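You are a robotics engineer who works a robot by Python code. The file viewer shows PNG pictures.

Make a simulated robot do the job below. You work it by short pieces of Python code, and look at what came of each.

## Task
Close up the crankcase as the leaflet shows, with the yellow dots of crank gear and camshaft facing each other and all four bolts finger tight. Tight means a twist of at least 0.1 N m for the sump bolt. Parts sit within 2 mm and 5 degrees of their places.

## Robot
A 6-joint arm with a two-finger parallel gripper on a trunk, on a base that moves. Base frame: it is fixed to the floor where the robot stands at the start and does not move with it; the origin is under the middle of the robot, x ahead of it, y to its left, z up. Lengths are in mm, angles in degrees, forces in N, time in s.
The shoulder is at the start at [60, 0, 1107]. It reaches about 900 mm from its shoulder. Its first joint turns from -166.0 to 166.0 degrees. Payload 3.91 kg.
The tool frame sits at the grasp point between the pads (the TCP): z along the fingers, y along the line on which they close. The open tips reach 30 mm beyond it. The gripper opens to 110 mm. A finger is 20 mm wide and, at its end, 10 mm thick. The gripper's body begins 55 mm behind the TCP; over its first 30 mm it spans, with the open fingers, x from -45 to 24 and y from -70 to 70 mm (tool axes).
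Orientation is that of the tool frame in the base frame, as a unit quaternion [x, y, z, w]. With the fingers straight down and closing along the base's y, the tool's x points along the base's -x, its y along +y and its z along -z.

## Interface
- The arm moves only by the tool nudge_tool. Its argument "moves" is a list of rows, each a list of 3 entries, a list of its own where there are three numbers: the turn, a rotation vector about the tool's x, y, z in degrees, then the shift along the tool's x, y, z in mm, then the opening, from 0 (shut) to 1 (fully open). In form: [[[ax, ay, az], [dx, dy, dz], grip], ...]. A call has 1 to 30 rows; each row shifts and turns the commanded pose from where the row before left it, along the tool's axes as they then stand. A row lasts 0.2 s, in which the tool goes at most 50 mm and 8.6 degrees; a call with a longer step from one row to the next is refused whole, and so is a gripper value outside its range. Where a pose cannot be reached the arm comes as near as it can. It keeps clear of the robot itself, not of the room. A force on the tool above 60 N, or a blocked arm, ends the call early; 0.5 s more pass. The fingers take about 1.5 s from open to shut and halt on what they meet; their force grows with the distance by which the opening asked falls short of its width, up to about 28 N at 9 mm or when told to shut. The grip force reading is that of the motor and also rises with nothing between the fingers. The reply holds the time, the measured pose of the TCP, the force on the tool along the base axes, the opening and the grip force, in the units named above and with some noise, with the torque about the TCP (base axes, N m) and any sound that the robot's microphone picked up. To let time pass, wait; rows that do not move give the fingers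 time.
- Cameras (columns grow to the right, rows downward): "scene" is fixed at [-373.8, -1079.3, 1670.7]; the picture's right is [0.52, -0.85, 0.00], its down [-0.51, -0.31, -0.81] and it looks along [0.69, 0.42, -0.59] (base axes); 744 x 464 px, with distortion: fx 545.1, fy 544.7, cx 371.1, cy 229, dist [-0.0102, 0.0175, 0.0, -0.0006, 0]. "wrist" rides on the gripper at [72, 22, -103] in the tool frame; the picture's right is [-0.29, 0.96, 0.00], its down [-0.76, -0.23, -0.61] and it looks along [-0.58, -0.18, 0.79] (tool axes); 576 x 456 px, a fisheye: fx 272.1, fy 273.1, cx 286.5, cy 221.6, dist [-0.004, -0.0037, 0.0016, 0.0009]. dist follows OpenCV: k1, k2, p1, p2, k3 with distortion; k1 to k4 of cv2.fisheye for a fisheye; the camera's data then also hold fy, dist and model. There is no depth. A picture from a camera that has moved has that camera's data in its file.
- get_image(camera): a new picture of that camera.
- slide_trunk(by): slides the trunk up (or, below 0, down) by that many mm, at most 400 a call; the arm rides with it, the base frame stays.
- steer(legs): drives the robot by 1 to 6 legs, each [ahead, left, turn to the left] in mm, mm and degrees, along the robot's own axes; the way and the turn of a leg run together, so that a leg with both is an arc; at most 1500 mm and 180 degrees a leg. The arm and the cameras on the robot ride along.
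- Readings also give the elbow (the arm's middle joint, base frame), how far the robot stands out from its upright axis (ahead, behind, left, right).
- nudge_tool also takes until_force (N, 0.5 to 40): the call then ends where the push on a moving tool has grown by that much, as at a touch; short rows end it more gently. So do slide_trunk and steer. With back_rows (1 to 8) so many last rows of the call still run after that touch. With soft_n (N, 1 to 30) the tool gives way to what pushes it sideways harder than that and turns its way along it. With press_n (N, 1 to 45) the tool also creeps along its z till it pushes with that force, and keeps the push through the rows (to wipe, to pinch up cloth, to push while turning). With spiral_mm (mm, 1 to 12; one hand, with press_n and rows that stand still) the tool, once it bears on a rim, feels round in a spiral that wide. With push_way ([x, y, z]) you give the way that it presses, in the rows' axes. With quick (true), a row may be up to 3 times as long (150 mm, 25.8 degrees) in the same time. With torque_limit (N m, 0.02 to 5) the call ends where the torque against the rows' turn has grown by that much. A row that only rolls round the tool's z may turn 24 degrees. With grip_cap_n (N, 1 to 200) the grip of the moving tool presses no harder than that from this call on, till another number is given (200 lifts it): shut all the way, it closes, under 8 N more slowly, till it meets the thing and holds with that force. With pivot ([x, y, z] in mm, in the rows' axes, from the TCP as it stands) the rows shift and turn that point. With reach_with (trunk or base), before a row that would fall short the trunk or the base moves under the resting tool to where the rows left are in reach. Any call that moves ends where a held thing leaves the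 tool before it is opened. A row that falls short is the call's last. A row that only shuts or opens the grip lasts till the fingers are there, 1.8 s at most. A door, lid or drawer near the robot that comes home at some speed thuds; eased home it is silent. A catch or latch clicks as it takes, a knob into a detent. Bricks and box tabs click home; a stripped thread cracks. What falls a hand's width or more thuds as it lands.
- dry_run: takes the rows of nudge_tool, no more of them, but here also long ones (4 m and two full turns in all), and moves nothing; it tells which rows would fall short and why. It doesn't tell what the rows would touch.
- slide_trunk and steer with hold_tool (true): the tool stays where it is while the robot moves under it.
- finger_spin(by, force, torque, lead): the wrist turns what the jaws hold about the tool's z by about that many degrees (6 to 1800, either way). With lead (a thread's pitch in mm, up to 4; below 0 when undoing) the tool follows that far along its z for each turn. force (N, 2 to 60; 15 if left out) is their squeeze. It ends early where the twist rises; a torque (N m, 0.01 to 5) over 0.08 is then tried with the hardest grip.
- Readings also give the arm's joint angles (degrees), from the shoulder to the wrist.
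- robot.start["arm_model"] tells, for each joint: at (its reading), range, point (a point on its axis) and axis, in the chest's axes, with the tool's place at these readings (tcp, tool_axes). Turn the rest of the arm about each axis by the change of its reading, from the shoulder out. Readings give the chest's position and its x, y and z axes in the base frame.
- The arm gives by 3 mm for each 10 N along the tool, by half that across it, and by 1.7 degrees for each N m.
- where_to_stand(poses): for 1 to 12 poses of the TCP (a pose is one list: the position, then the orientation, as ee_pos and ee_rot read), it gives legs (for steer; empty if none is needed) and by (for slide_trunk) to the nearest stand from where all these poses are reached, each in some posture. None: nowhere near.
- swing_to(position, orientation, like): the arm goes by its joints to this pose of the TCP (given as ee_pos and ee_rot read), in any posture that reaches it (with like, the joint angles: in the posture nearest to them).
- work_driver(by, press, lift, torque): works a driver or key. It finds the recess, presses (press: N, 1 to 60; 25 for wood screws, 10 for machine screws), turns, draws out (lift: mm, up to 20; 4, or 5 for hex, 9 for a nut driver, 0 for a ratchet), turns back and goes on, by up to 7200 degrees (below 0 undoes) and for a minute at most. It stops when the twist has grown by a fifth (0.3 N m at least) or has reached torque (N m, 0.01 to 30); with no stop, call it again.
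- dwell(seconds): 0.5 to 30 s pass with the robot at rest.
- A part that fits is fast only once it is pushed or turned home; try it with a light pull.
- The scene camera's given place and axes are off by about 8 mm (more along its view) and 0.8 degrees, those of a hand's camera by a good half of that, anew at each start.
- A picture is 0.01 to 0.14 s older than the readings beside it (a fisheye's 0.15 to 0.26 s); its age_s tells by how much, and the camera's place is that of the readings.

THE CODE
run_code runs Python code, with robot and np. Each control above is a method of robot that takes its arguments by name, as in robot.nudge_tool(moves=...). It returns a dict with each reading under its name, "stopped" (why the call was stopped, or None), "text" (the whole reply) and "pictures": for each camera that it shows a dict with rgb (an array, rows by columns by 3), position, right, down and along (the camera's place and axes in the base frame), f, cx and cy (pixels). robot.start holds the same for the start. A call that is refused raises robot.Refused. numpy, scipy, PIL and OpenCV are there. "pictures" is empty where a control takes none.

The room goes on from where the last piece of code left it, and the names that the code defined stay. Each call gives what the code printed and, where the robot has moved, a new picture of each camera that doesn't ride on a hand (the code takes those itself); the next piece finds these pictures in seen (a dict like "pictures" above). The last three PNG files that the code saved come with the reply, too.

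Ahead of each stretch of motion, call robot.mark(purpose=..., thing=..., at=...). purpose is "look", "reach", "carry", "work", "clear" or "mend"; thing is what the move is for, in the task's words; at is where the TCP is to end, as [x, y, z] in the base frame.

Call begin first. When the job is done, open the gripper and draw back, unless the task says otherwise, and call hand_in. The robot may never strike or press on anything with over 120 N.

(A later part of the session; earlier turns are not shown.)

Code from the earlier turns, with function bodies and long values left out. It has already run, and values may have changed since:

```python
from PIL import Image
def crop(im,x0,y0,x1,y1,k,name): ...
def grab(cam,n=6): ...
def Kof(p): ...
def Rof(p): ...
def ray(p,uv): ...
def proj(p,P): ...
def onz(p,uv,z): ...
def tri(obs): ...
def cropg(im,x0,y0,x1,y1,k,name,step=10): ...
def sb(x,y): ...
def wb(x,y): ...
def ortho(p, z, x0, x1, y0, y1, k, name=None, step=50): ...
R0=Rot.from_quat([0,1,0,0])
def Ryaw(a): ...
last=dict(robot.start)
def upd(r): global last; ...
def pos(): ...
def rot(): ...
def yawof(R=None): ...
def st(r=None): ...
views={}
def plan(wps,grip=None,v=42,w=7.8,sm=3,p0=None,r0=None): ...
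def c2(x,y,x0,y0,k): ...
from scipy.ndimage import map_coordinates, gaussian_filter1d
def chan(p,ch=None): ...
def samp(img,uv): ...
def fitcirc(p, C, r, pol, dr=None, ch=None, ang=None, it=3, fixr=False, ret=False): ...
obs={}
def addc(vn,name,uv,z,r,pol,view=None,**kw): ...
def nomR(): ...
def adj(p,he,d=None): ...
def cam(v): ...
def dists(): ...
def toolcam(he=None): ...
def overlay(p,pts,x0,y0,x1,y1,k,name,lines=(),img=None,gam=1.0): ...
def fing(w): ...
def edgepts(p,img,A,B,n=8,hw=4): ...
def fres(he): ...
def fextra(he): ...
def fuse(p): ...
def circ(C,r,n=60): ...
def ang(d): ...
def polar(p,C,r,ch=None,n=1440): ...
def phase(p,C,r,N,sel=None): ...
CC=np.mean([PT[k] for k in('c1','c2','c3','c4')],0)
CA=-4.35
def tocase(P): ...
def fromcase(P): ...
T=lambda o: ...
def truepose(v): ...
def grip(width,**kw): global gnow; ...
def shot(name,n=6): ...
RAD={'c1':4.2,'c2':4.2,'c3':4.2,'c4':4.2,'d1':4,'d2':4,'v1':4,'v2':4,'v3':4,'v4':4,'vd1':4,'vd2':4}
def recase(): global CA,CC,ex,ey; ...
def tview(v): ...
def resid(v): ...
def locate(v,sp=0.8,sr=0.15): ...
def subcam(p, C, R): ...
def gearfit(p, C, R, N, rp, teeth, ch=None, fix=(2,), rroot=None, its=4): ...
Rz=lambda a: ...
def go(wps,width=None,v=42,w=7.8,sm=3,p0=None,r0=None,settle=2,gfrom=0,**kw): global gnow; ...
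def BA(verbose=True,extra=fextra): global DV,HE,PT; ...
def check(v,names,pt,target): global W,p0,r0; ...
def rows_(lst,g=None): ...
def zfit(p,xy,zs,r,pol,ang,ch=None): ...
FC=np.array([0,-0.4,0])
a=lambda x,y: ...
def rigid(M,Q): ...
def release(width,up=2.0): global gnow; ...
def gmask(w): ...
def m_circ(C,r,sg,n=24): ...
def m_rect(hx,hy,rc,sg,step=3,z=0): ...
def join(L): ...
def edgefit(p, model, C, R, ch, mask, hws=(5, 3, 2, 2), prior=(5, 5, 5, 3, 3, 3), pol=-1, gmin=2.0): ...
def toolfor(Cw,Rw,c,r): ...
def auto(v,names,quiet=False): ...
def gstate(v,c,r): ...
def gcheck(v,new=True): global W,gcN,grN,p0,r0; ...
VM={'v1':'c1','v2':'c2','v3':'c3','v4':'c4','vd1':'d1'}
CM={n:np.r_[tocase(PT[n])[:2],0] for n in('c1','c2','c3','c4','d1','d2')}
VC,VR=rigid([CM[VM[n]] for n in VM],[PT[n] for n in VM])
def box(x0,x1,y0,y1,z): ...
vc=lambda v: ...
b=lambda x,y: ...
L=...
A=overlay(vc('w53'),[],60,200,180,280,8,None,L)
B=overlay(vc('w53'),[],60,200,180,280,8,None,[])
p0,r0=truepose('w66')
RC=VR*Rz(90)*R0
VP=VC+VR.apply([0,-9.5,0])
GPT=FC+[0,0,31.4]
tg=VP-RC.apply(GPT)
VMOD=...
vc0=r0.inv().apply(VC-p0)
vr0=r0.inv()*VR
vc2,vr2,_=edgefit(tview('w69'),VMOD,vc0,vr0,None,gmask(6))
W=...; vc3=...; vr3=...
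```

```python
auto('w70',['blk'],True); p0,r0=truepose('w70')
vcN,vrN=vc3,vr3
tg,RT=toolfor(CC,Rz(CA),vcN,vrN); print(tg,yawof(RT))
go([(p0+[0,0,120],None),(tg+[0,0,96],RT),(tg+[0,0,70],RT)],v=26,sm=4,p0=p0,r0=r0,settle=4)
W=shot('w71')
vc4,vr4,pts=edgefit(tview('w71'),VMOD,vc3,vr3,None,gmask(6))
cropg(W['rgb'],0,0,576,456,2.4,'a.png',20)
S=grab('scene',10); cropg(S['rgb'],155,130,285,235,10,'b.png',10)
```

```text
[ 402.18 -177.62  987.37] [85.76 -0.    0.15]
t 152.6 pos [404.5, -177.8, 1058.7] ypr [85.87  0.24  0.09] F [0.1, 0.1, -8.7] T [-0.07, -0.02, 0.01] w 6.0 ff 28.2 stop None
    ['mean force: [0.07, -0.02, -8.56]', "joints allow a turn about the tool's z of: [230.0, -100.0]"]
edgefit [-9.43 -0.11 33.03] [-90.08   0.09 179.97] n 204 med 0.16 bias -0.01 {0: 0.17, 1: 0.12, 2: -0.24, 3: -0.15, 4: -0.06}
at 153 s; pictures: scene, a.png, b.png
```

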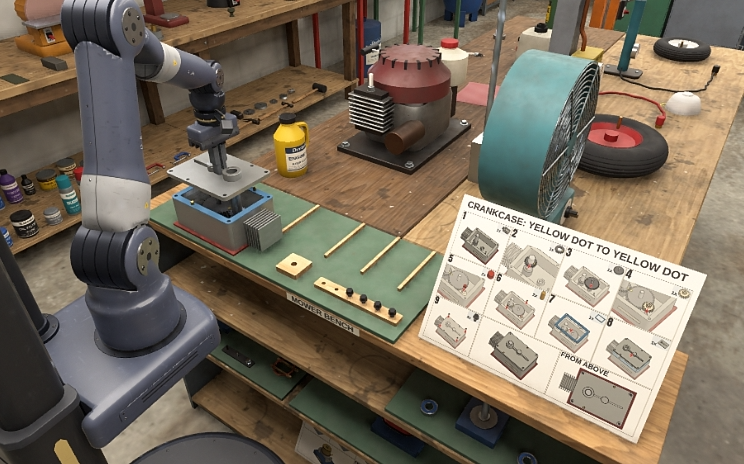

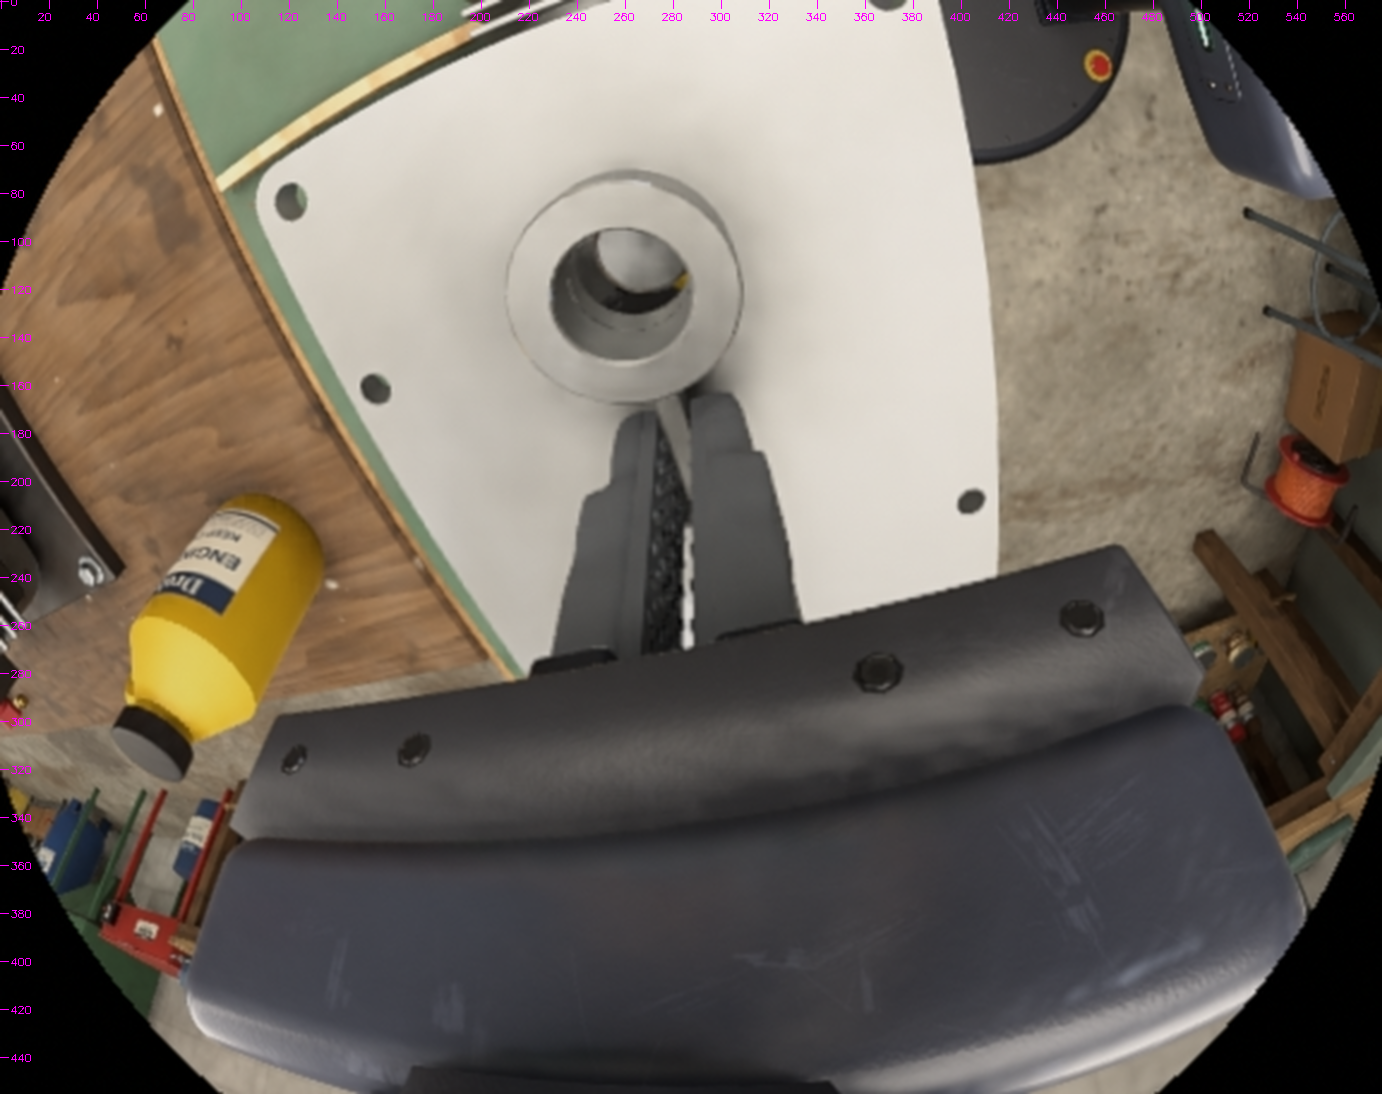

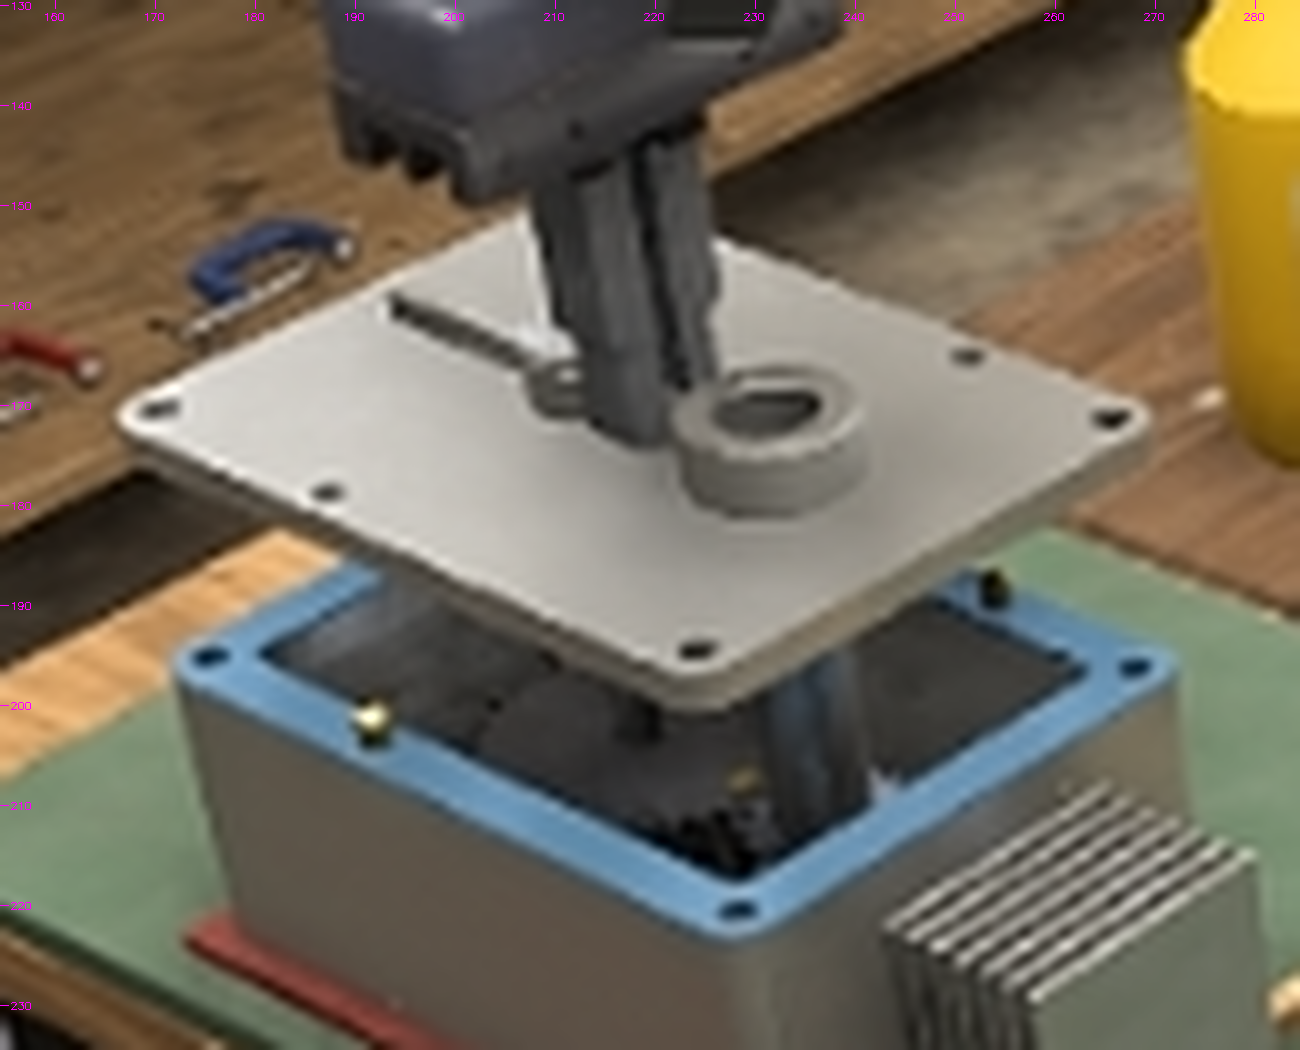

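```python
for v in('w52','w53','w17','w18'): print(v,fitcirc(cam(v),PT['shaft'],11.1,-1,dr=1.5))
print(PT['shaft'])
o=[]
for v in('w52','w53','w17','w18','w2'): c=fitcirc(cam(v),PT['shaft'],11.1,-1,dr=1.5)[0]; o.append((cam(v),proj(cam(v),c)))
print(tri(o))
def vcheck(v,new=True,fit=True):
    global p0,r0,W,vcN,vrN
    if new: W=shot(v)
    if fit:
      for it in range(3):
        p=cam(v); c,rr,e=fitcirc(p,PT['shaft'],11.15,-1,ang=np.arange(-5,115,4),dr=4 if it==0 else 1.5,fixr=True); obs[(v,'shaft')]=proj(p,c); locate(v,1.0,0.08)
      print('arc e',e,DV[v])
    vcN,vrN,pts=edgefit(tview(v),VMOD,vc3,vr3,None,gmask(6))
    p0,r0=truepose(v); C,R=gstate(v,vcN,vrN); print('bore bottom off',C+R.apply([0,-50,-10])-PT['shaft']); return C,R
C,R=vcheck('w71',False)
overlay(cam('w71'),[],215,80,305,160,12,'a.png',[circ(PT['shaft'],11.15),circ(PT['shaft']-[0,0,1.3],12.4),circ(C+R.apply([0,-50,-10]),12.88),circ(PT['dotA'],2.9),circ(PT['dotB'],3.7)]);
```

```text
w52 (array([ 399.43, -217.96, 1000.53]), np.float64(11.155960946144937), np.float64(0.10260878872350931))
w53 (array([ 399.45, -217.95, 1000.53]), np.float64(11.142294857766402), np.float64(0.06427267410940254))
w17 (array([ 399.47, -217.77, 1000.53]), np.float64(11.16440352065985), np.float64(0.09682245077913657))
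w18 (array([ 399.87, -217.77, 1000.53]), np.float64(11.166724236039395), np.float64(0.1354554565574592))
[ 399.27 -218.1  1000.53]
(array([ 399.39, -217.77, 1001.23]), [array([-0. , -0.1]), array([-0.1, -0.1]), array([-0.2,  0.1]), array([-0.2, -0.3]), array([ 0.1, -0.3])])
arc e 0.31779148762699755 [-0.42 -1.3  -0.3  -0.01  0.   -0.  ]
edgefit [-9.43 -0.11 33.03] [-90.08   0.09 179.97] n 204 med 0.16 bias -0.01 {0: 0.17, 1: 0.12, 2: -0.24, 3: -0.15, 4: -0.06}
part in case [ 1.5  -1.2  70.87] [0.08 0.15 0.03] {'d1': array([ 1.46, -1.3 , 71.06]), 'd2': array([ 1.57, -1.11, 70.68])}
bore bottom off [ 1.53 -1.1  14.61]
at 153 s; pictures: a.png
```

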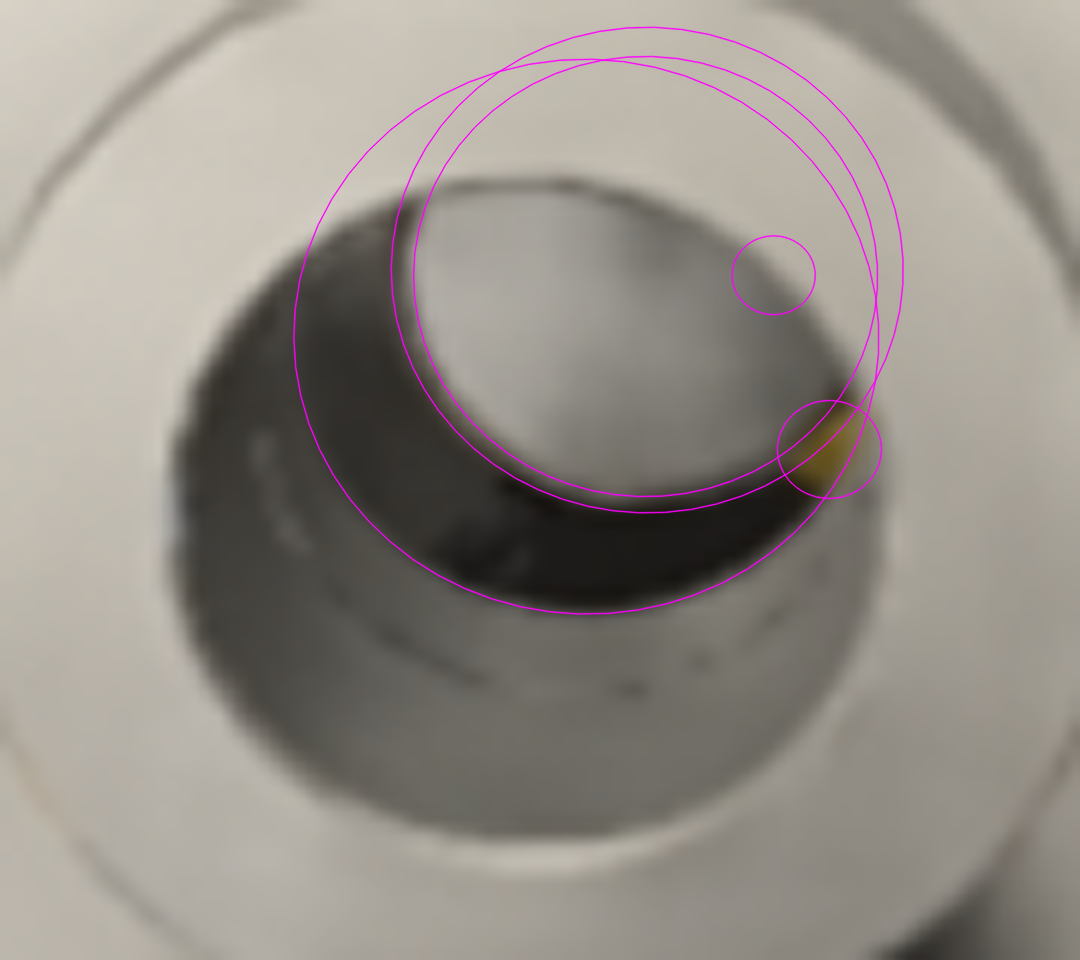

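```python
PT['shaft']=np.array([399.38,-217.85,1001.0])
BB=lambda:vcN+vrN.apply([0,-50,-10])
tg=PT['shaft']-r0.apply(BB())
go([(tg+[0,0,8],None),(tg+[0,0,3.5],None)],v=5,sm=2,p0=p0,r0=r0,settle=3)
C,R=vcheck('w72')
A=overlay(cam('w72'),[],215,80,305,160,7,None,[circ(PT['shaft'],11.15),circ(C+R.apply([0,-50,-10]),12.88)]);
tg=PT['shaft']-r0.apply(BB())
go([(tg+[0,0,1.5],None),(tg+[0,0,-31],None)],v=2.5,sm=1,p0=p0,r0=r0,until_force=7)
C,R=vcheck('w73')
B=overlay(cam('w73'),[],215,80,305,160,7,None,[circ(PT['shaft'],11.15)]); Image.fromarray(np.hstack([A,B])).save('a.png')
S=grab('scene',10); cropg(S['rgb'],160,150,285,235,10,'b.png',10)
```

```text
t 154.1 pos [403.1, -177.9, 1047.8] ypr [85.87  0.24  0.09] F [-0.4, -0.1, -8.6] T [-0.07, -0.03, 0.01] w 6.0 ff 28.1 stop None
    ['mean force: [-0.18, 0.2, -8.62]', "joints allow a turn about the tool's z of: [230.0, -100.0]"]
arc e 0.1072487124272288 [-0.26  0.06 -0.03  0.    0.   -0.  ]
edgefit [-9.45 -0.13 33.05] [-90.08   0.09 179.99] n 203 med 0.17 bias -0.00 {0: 0.27, 1: 0.13, 2: -0.26, 3: -0.17, 4: -0.06}
part in case [ 0.32  0.53 60.62] [0.14 0.18 0.01] {'d1': array([ 0.24,  0.37, 60.83]), 'd2': array([ 0.42,  0.69, 60.4 ])}
bore bottom off [0.4  0.47 3.9 ]
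t 157.5 pos [401.3, -177.6, 1013.5] ypr [85.87  0.24  0.09] F [0.0, -0.6, -9.1] T [-0.08, 0.02, 0.01] w 6.0 ff 28.2 stop None
    ['mean force: [-0.33, 0.06, -8.59]', "joints allow a turn about the tool's z of: [230.0, -100.0]"]
arc e 0.0970183732742442 [ 1.06 -0.76  0.02 -0.   -0.    0.01]
edgefit [-9.7   0.01 33.26] [-89.91   0.33 179.61] n 203 med 0.17 bias 0.08 {0: 1.03, 1: 0.1, 2: -0.13, 3: -0.16, 4: -0.04}
part in case [-0.1  -0.14 25.46] [-0.05 -0.1  -0.33] {'d1': array([-0.08, -0.09, 25.18]), 'd2': array([-0.14, -0.2 , 25.84])}
bore bottom off [ -0.18  -0.23 -30.96]
at 158 s; pictures: scene, a.png, b.png
```

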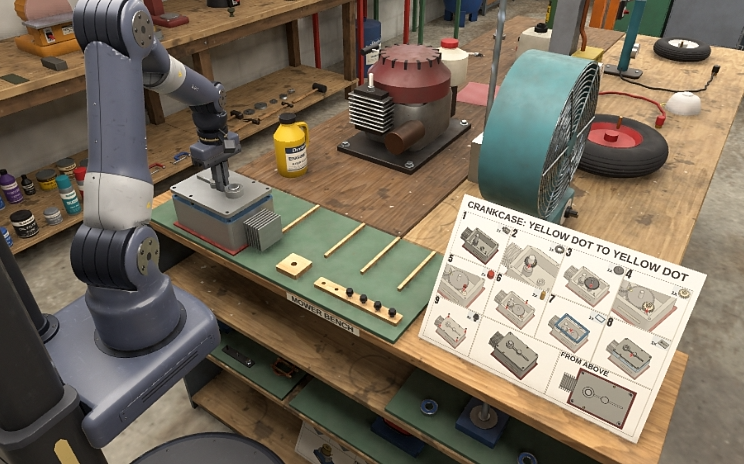

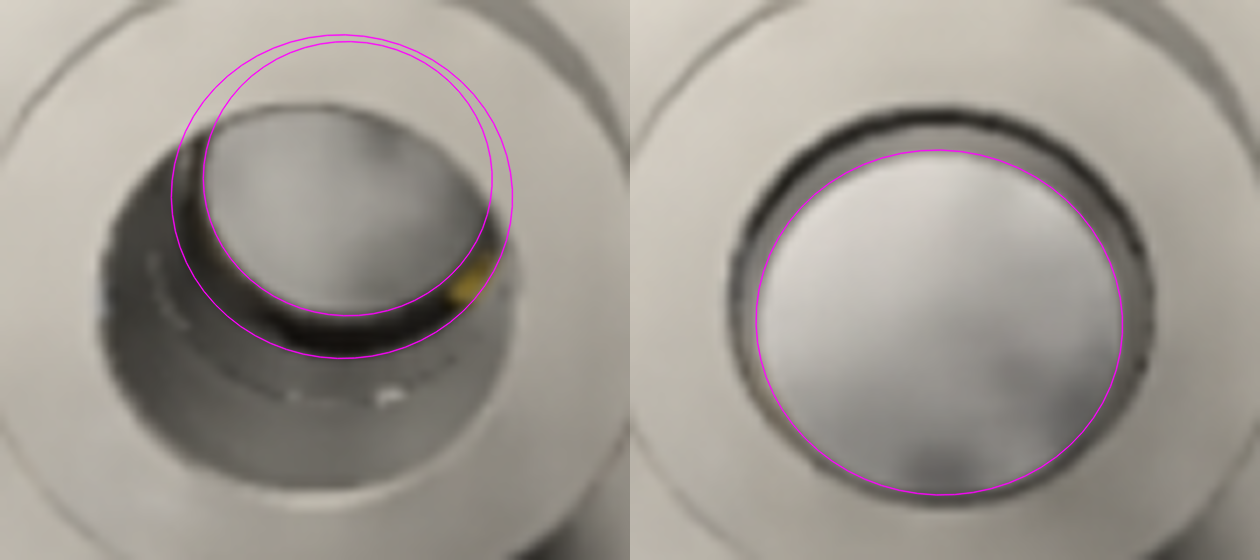

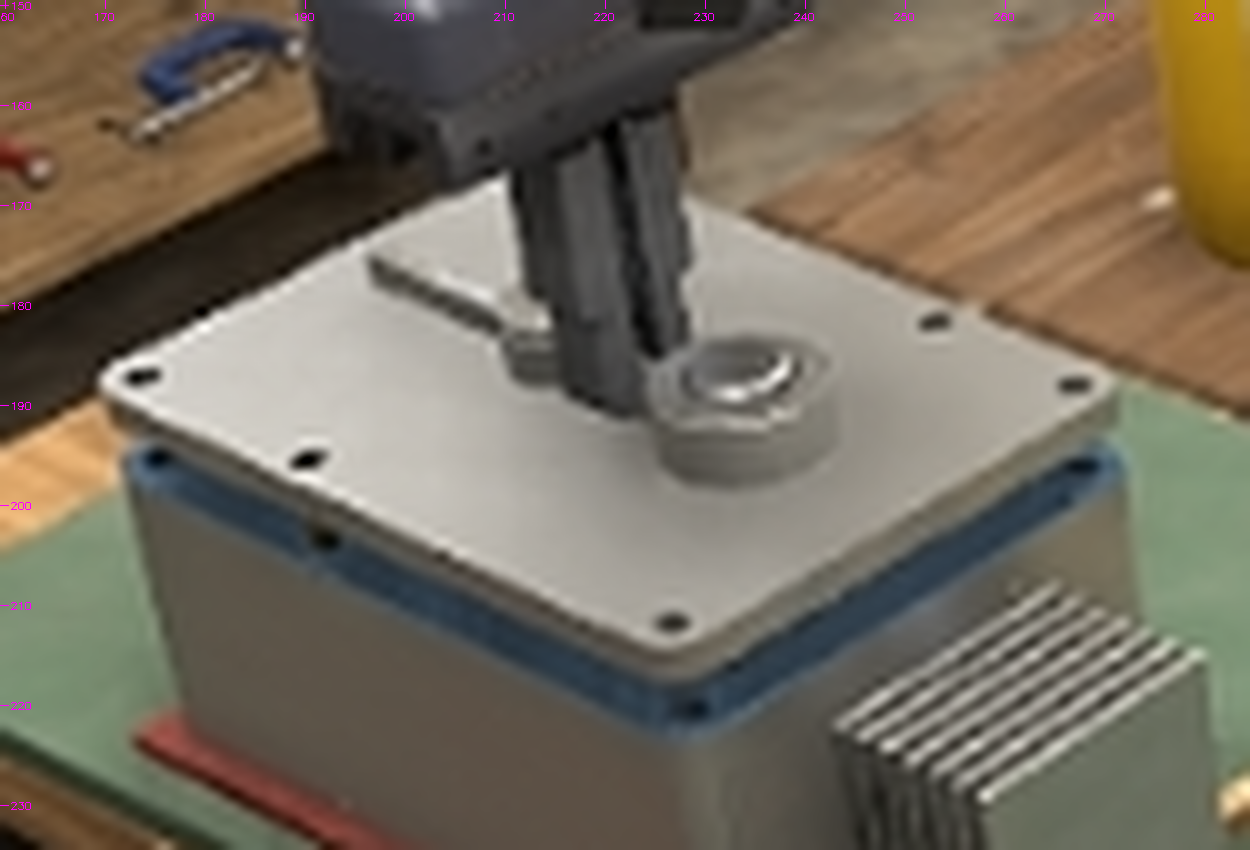

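```python
VMOD=join([m_circ(CM[n],4.1 if n[0]=='d' else 4.35,-1) for n in ('c3',)]+[m_rect(74.8,104.8,12,1,5)])
go([(p0+[0,0,-24],None)],v=1.6,sm=1,p0=p0,r0=r0,until_force=12)
W=shot('w74')
for it in range(3):
    p=cam('w74'); c,rr,e=fitcirc(p,PT['shaft'],11.15,-1,dr=2); obs[('w74','shaft')]=proj(p,c); locate('w74',1.0,0.08)
print(rr,e); p0,r0=truepose('w74'); gstate('w74',vc4,vr4)
cropg(W['rgb'],80,0,500,300,3.2,'a.png',20)
S=grab('scene',10); cropg(S['rgb'],160,150,285,235,10,'b.png',10)
```

```text
t 160.6 pos [403.9, -175.6, 998.4] ypr [85.87  0.14  0.49] F [-0.1, -1.0, -6.8] T [0.05, -0.07, -0.01] w 6.0 ff 27.7 stop stopped in row 13: the force on the tool changed by as much as was asked; the commanded pose now lies on the row's line, as far along as the tool got
    ["joints allow a turn about the tool's z of: [230.0, -100.0]", "stopped in row 13: the force on the tool changed by as much as was asked; the commanded pose now lies on the row's line, as far along as the tool got"]
10.827734244723288 0.0664812279959168
part in case [ 0.06  0.55 10.49] [0.1  0.15 0.34] {'d1': array([ 0.01,  0.43, 10.84]), 'd2': array([ 0.13,  0.66, 10.04])}
at 161 s; pictures: scene, a.png, b.png
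```

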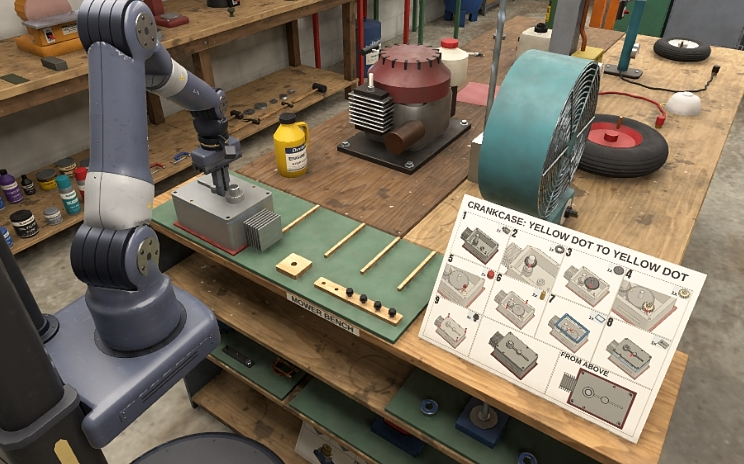

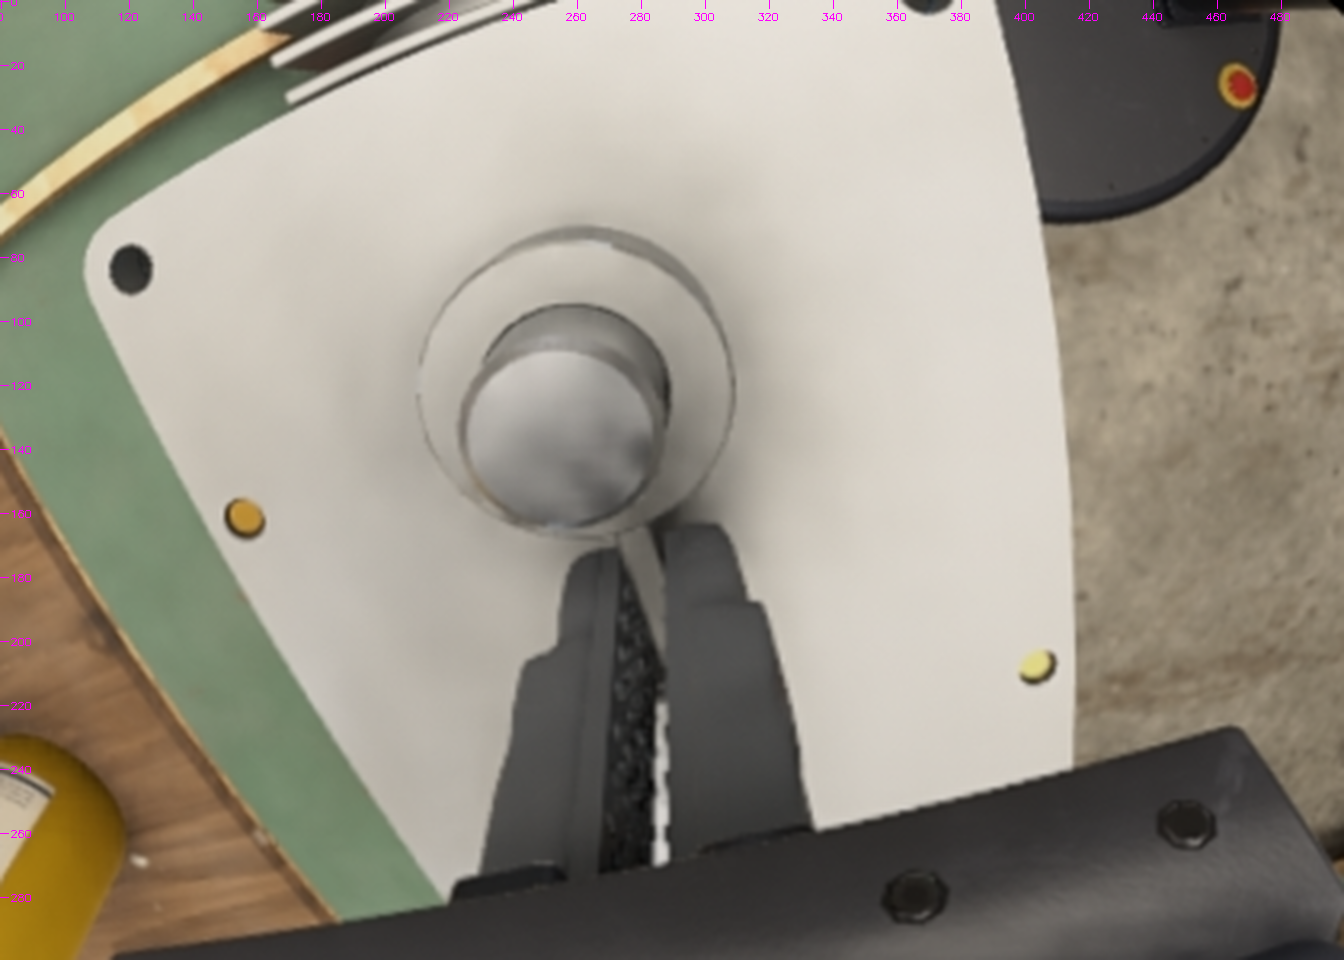

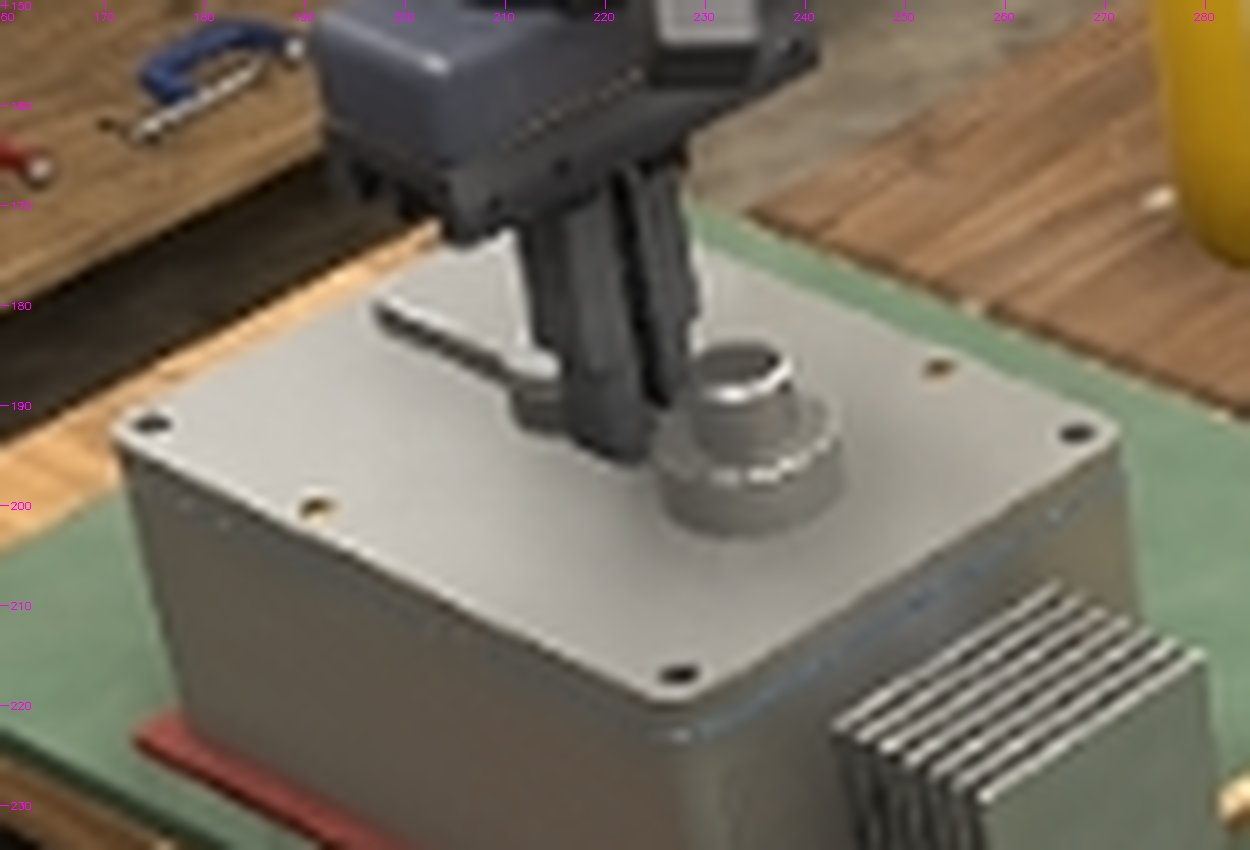

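```python
robot.mark(purpose='clear',thing='cover',at=(p0+[0,0,70]).tolist())
grip(20); W=shot('w75')
def hexpts(C,af,a0): a=np.radians(a0+30+60*np.arange(7)); return np.array(C)+af/np.sqrt(3)*np.c_[np.cos(a),np.sin(a),0*a]
a=lambda x,y:c2(x,y,0,0,2.4)
B1,e=tri([(cam('w21'),c2(980,352,45,120,9)),(cam('w28'),a(933,489)),(cam('w39'),a(427,506)),(cam('w13'),c2(612,437,30,105,7))]); print(B1,e)
ims=[ortho(cam(v),B1[2],305,355,-715,-570,6,'ret',10) for v in('w22','w51','w28','w56')]
Image.fromarray(np.vstack(ims)).save('a.png')
cropg((255*(views['w57']['rgb']/255.)**.6).astype(np.uint8),0,210,110,335,10,'b.png',10)
cropg((255*(views['w51']['rgb']/255.)**.6).astype(np.uint8),70,190,240,290,8,'c.png',10)
```

```text
t 161.2 pos [404.3, -175.6, 998.7] ypr [85.87  0.15  0.33] F [0.2, -1.3, -0.4] T [-0.02, 0.0, 0.01] w 19.7 ff 0.0 stop None
    ['mean force: [-0.36, -0.45, -1.61]', "joints allow a turn about the tool's z of: [230.0, -100.0]"]
[ 333.27 -589.72  895.62] [array([ 0.5, -2. ]), array([-0.4,  0.2]), array([-0.1,  1.1]), array([-0.1,  0.4])]
at 161 s; pictures: scene, a.png, b.png, c.png
```

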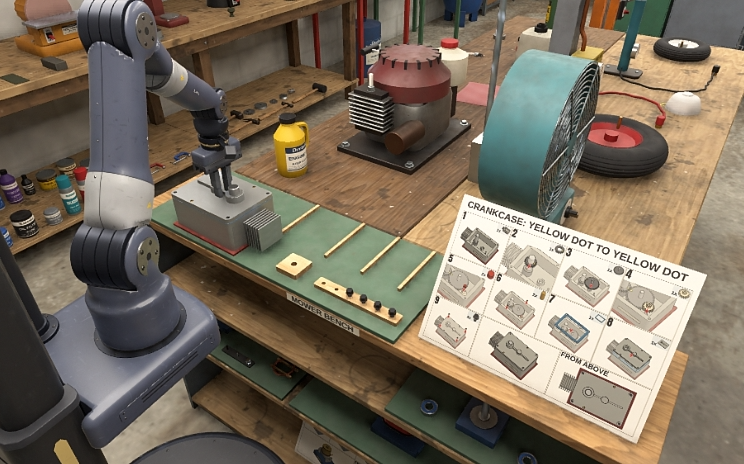

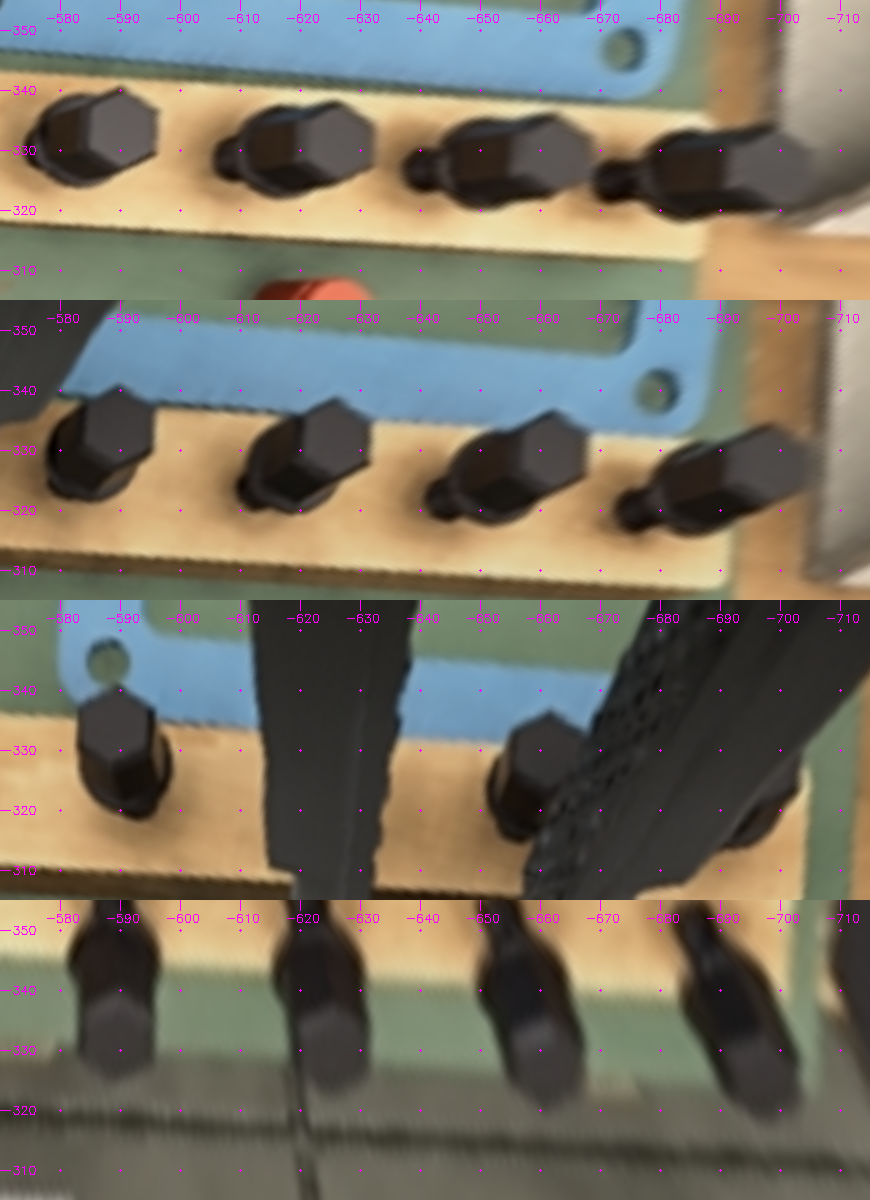

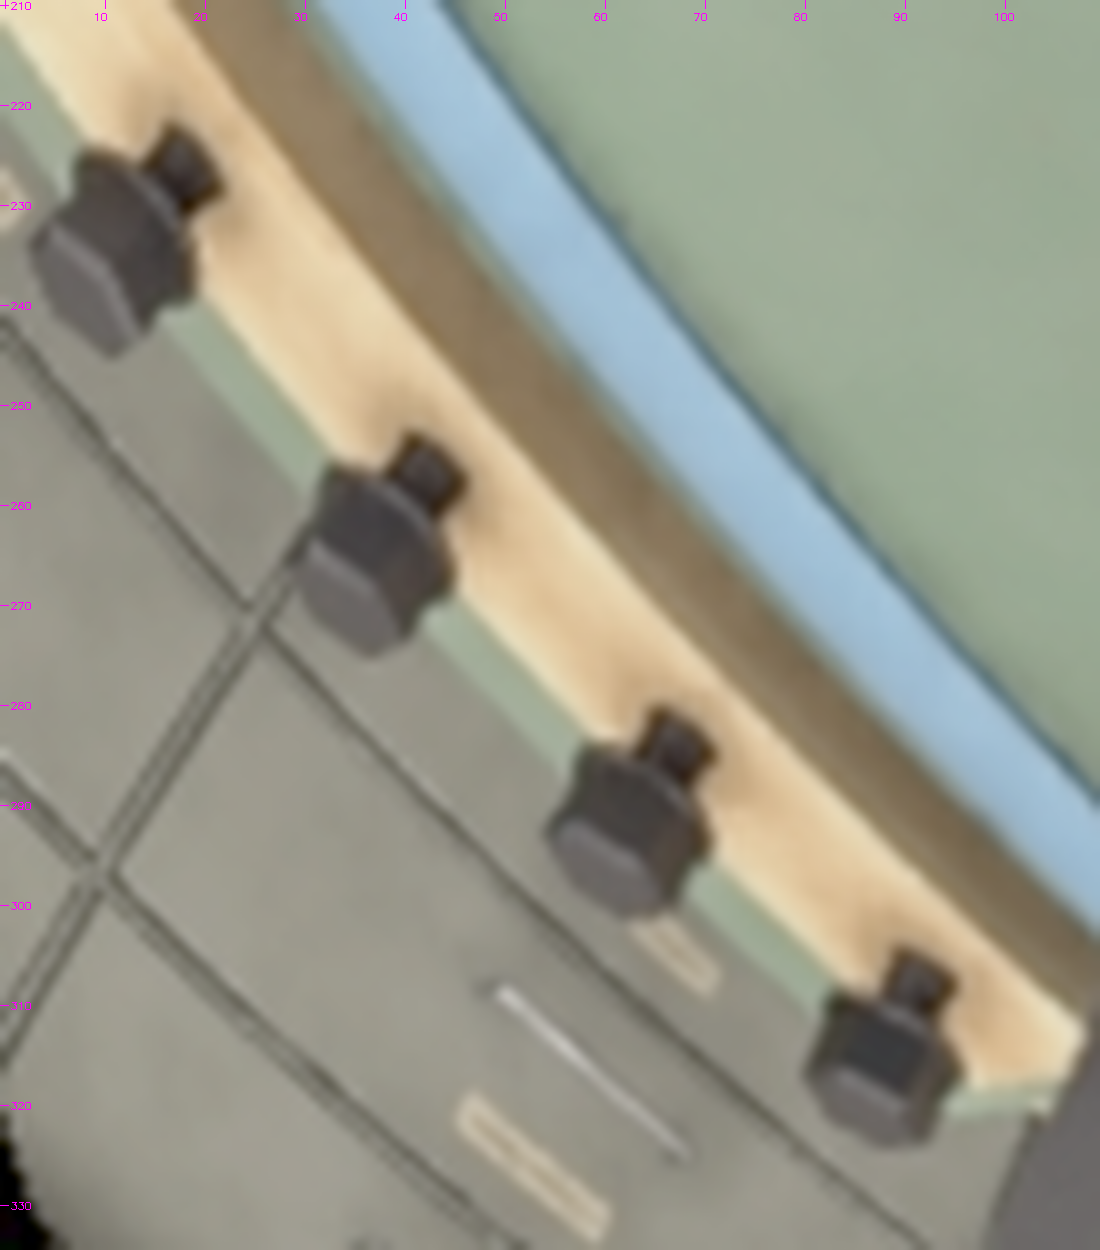

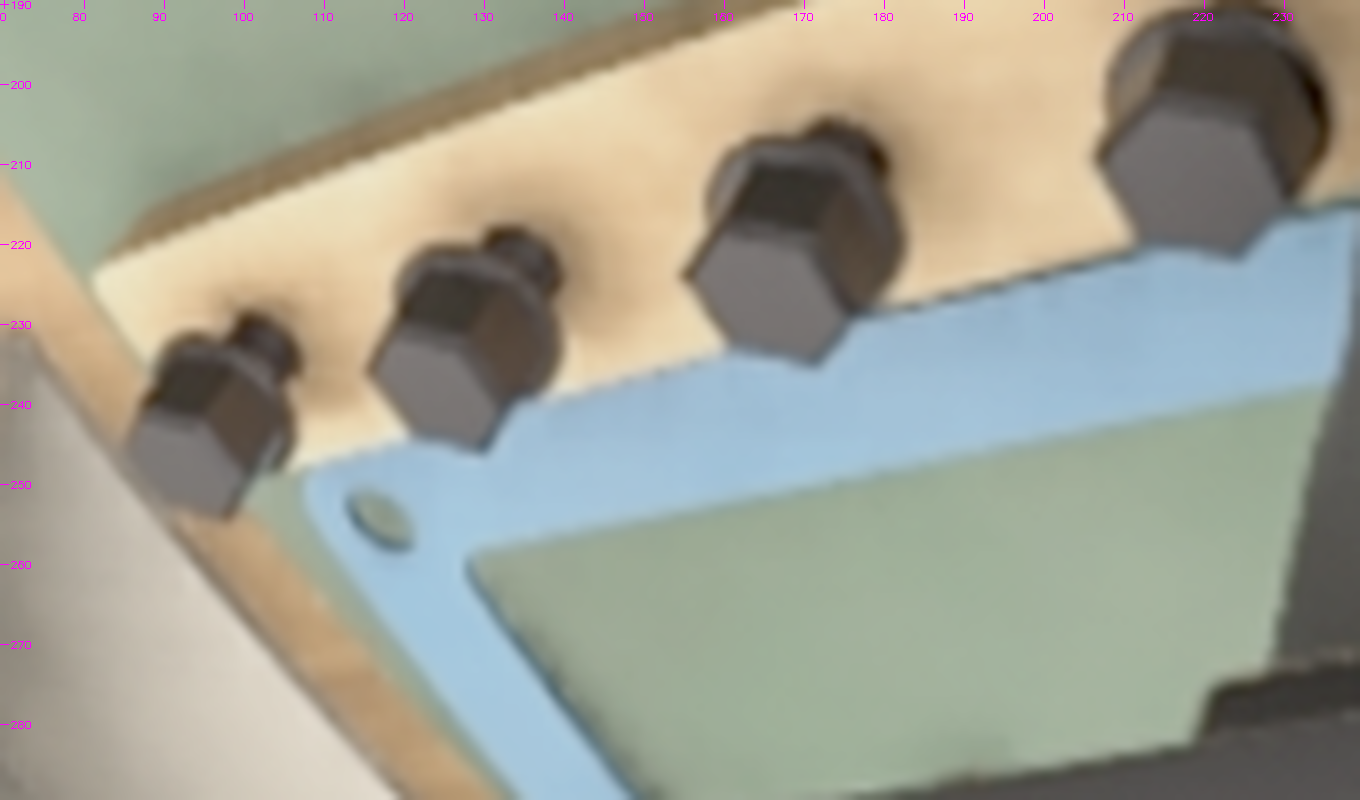

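```python
def m_hex(af,n=5):
    P=[];N=[]
    for k in range(6):
        a=np.radians(30+60*k); u=np.array([np.cos(a),np.sin(a),0]); t=np.array([-u[1],u[0],0])
        for s in np.linspace(-.2,.2,n): P.append(u*af/2+t*s*af);N.append(u)
    return np.array(P),np.array(N)
from scipy.optimize import minimize
def hexfit(cams,C,a0,af=13,freez=True):
    P,N=m_hex(af); imgs=[np.log(chan(p)+15) for p in cams]
    from scipy.ndimage import spline_filter
    imgs=[spline_filter(i) for i in imgs]
    sm=lambda img,uv:map_coordinates(img,[uv[:,1],uv[:,0]],order=3,mode='nearest',prefilter=False)
    def f(x):
        R=Rz(a0+x[3]*5); Q=np.array(C)+x[:3]*[1,1,freez]+R.apply(P+N*x[4]); NN=R.apply(N); s=0
        for p,img in zip(cams,imgs): s+=np.sqrt(abs(sm(img,proj(p,Q+.35*NN))-sm(img,proj(p,Q-.35*NN))).reshape(6,-1).mean(1)).sum()
        return -s
    best=min((minimize(f,x0,method='Nelder-Mead',options=dict(initial_simplex=np.vstack([x0,x0+0.4*np.eye(5)]),xatol=.01,fatol=1e-3)) for x0 in [np.array([dx,dy,0,0,0.]) for dx,dy in((0,0),(-.7,0),(.7,0),(0,.7),(0,-.7))]),key=lambda s:s.fun); x=best.x
    return np.array(C)+x[:3]*[1,1,freez],a0+x[3]*5,af+2*x[4],-best.fun/len(cams)
BP=[]
for i in range(4):
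    r=hexfit([cam(v) for v in('w21','w22','w51','w40','w56','w57')],[333.4-2.03*i,-589.3-35.9*i,896.2],-3); print(r); BP.append(r[0])
def boltlines(C,a0=-3.2,R=None):
    L=[hexpts([0,0,0],13,a0+30),hexpts([0,0,-8],13,a0+30),circ([0,0,-9.3],7.8),circ([0,0,-16.8],3.9)]
    return [np.array(C)+(l if R is None else R.apply(l)) for l in L]
overlay(cam('w57'),[],0,210,110,335,10,'b.png',sum([boltlines(b) for b in BP[1::2]],[]),gam=.6);
p0,r0=truepose('w74'); yw=-3.2; g=BP[0]
GB=FC+[0,0,25.9]
tg=g-Ryaw(yw).apply(GB)
robot.mark(purpose='reach',thing='first sump bolt',at=tg.tolist())
go([(p0+[0,0,75],None),(p0+[-20,-120,75],62),(tg+[3,25,85],yw),(tg+[0,0,20],yw)],24,p0=p0,r0=r0,gfrom=3)
```

```text
(array([ 333.2 , -589.21,  896.15]), np.float64(-4.784187648721321), np.float64(12.866774982323376), np.float64(3.0782214482243746))
(array([ 331.07, -624.86,  896.24]), np.float64(-3.7882425533662176), np.float64(12.917356538166661), np.float64(3.0117908413825476))
(array([ 328.98, -660.53,  896.33]), np.float64(-7.259272512590889), np.float64(13.05711684749942), np.float64(2.7988071987065837))
(array([ 327.06, -696.45,  896.24]), np.float64(-8.21230222264089), np.float64(13.46283503105093), np.float64(2.419058983862227))
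t 165.6 pos [333.3, -588.8, 946.0] ypr [-3.44  0.23 -0.11] F [0.5, -0.5, -0.6] T [-0.03, 0.01, -0.01] w 23.9 ff 0.1 stop None
    ['mean force: [0.14, -0.06, 0.33]', "joints allow a turn about the tool's z of: [200.0, -130.0]"]
at 166 s; pictures: scene, b.png
```

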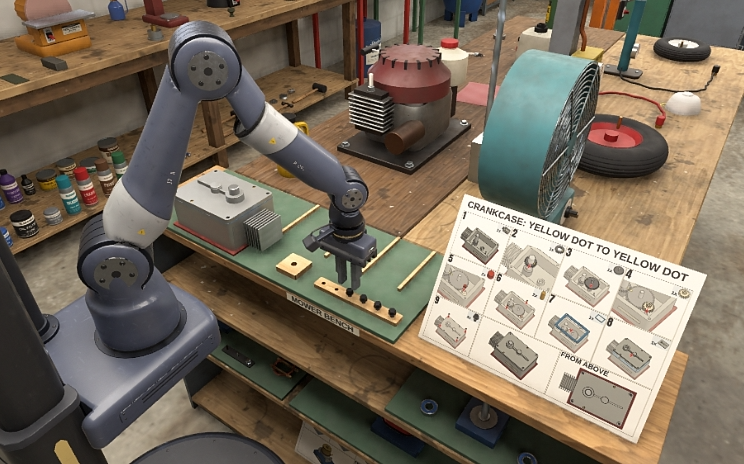

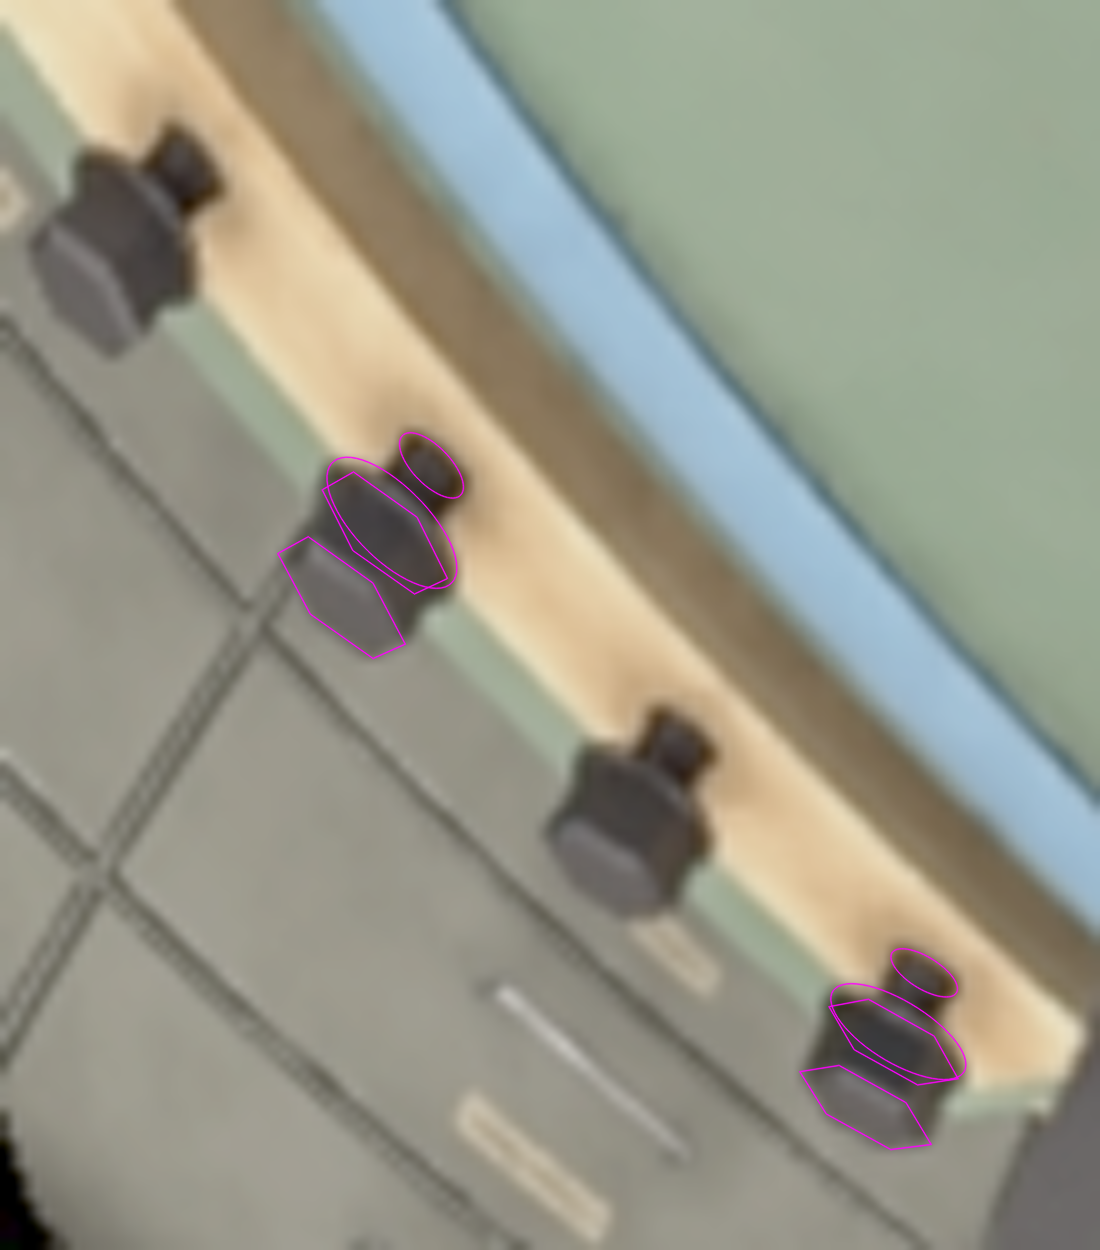

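```python
for n,P in(('h1',[337.76,-517.31,879.4]),('h2',[335.68,-553.19,879.4])):
    o=[]
    for v in('w52','w53','w56','w59','w66','w68','w70'):
        p=cam(v); q=proj(p,P)
        if not(5<q[0]<570 and 8<q[1]<300): continue
        c,rr,e=fitcirc(p,P,3.9,1,dr=2)
        if e<.25: o.append((p,proj(p,c))); obs[(v,n)]=o[-1][1]; print(v,n,c,round(rr,2))
    PT[n],e=tri(o); print(n,PT[n],e); RAD[n]=3.9
check('w76',['h1','h2','blk'],GB,g)
r=hexfit([cam('w76')],g,-3,freez=False); print(r)
overlay(cam('w76'),[],220,130,400,240,7,'a.png',boltlines(g),gam=.6);
```

```text
w52 h1 [ 337.64 -517.45  879.4 ] 4.09
w53 h1 [ 337.6  -517.44  879.4 ] 3.96
w59 h1 [ 337.67 -518.18  879.4 ] 4.08
w66 h1 [ 337.31 -517.75  879.4 ] 4.29
w68 h1 [ 337.11 -517.67  879.4 ] 4.32
w70 h1 [ 337.42 -517.84  879.4 ] 4.31
h1 [ 337.39 -517.82  879.27] [array([-0.1, -0.1]), array([-0.1, -0. ]), array([-0.2, -0.2]), array([-0.2, -0.1]), array([-0.5, -0.2]), array([-0.1,  0. ])]
w52 h2 [ 335.54 -553.37  879.4 ] 4.04
w53 h2 [ 335.61 -553.34  879.4 ] 3.95
w56 h2 [ 335.9 -553.8  879.4] 4.11
w59 h2 [ 335.65 -554.    879.4 ] 4.07
h2 [ 335.47 -553.86  879.12] [array([-0.,  0.]), array([-0., -0.]), array([0. , 0.1]), array([ 0. , -0.1])]
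w76 DV [-1.43 -0.27 -1.36 -0.04  0.06 -0.1 ] pose [ 331.09 -589.84  943.92] [-3.63  0.24 -0.12] offset from target [-2.24 -1.08 21.87]
(array([ 332.85, -589.71,  896.15]), np.float64(-3.01467188209751), np.float64(12.529031126420227), np.float64(3.6343351531989487))
at 166 s; pictures: a.png
```

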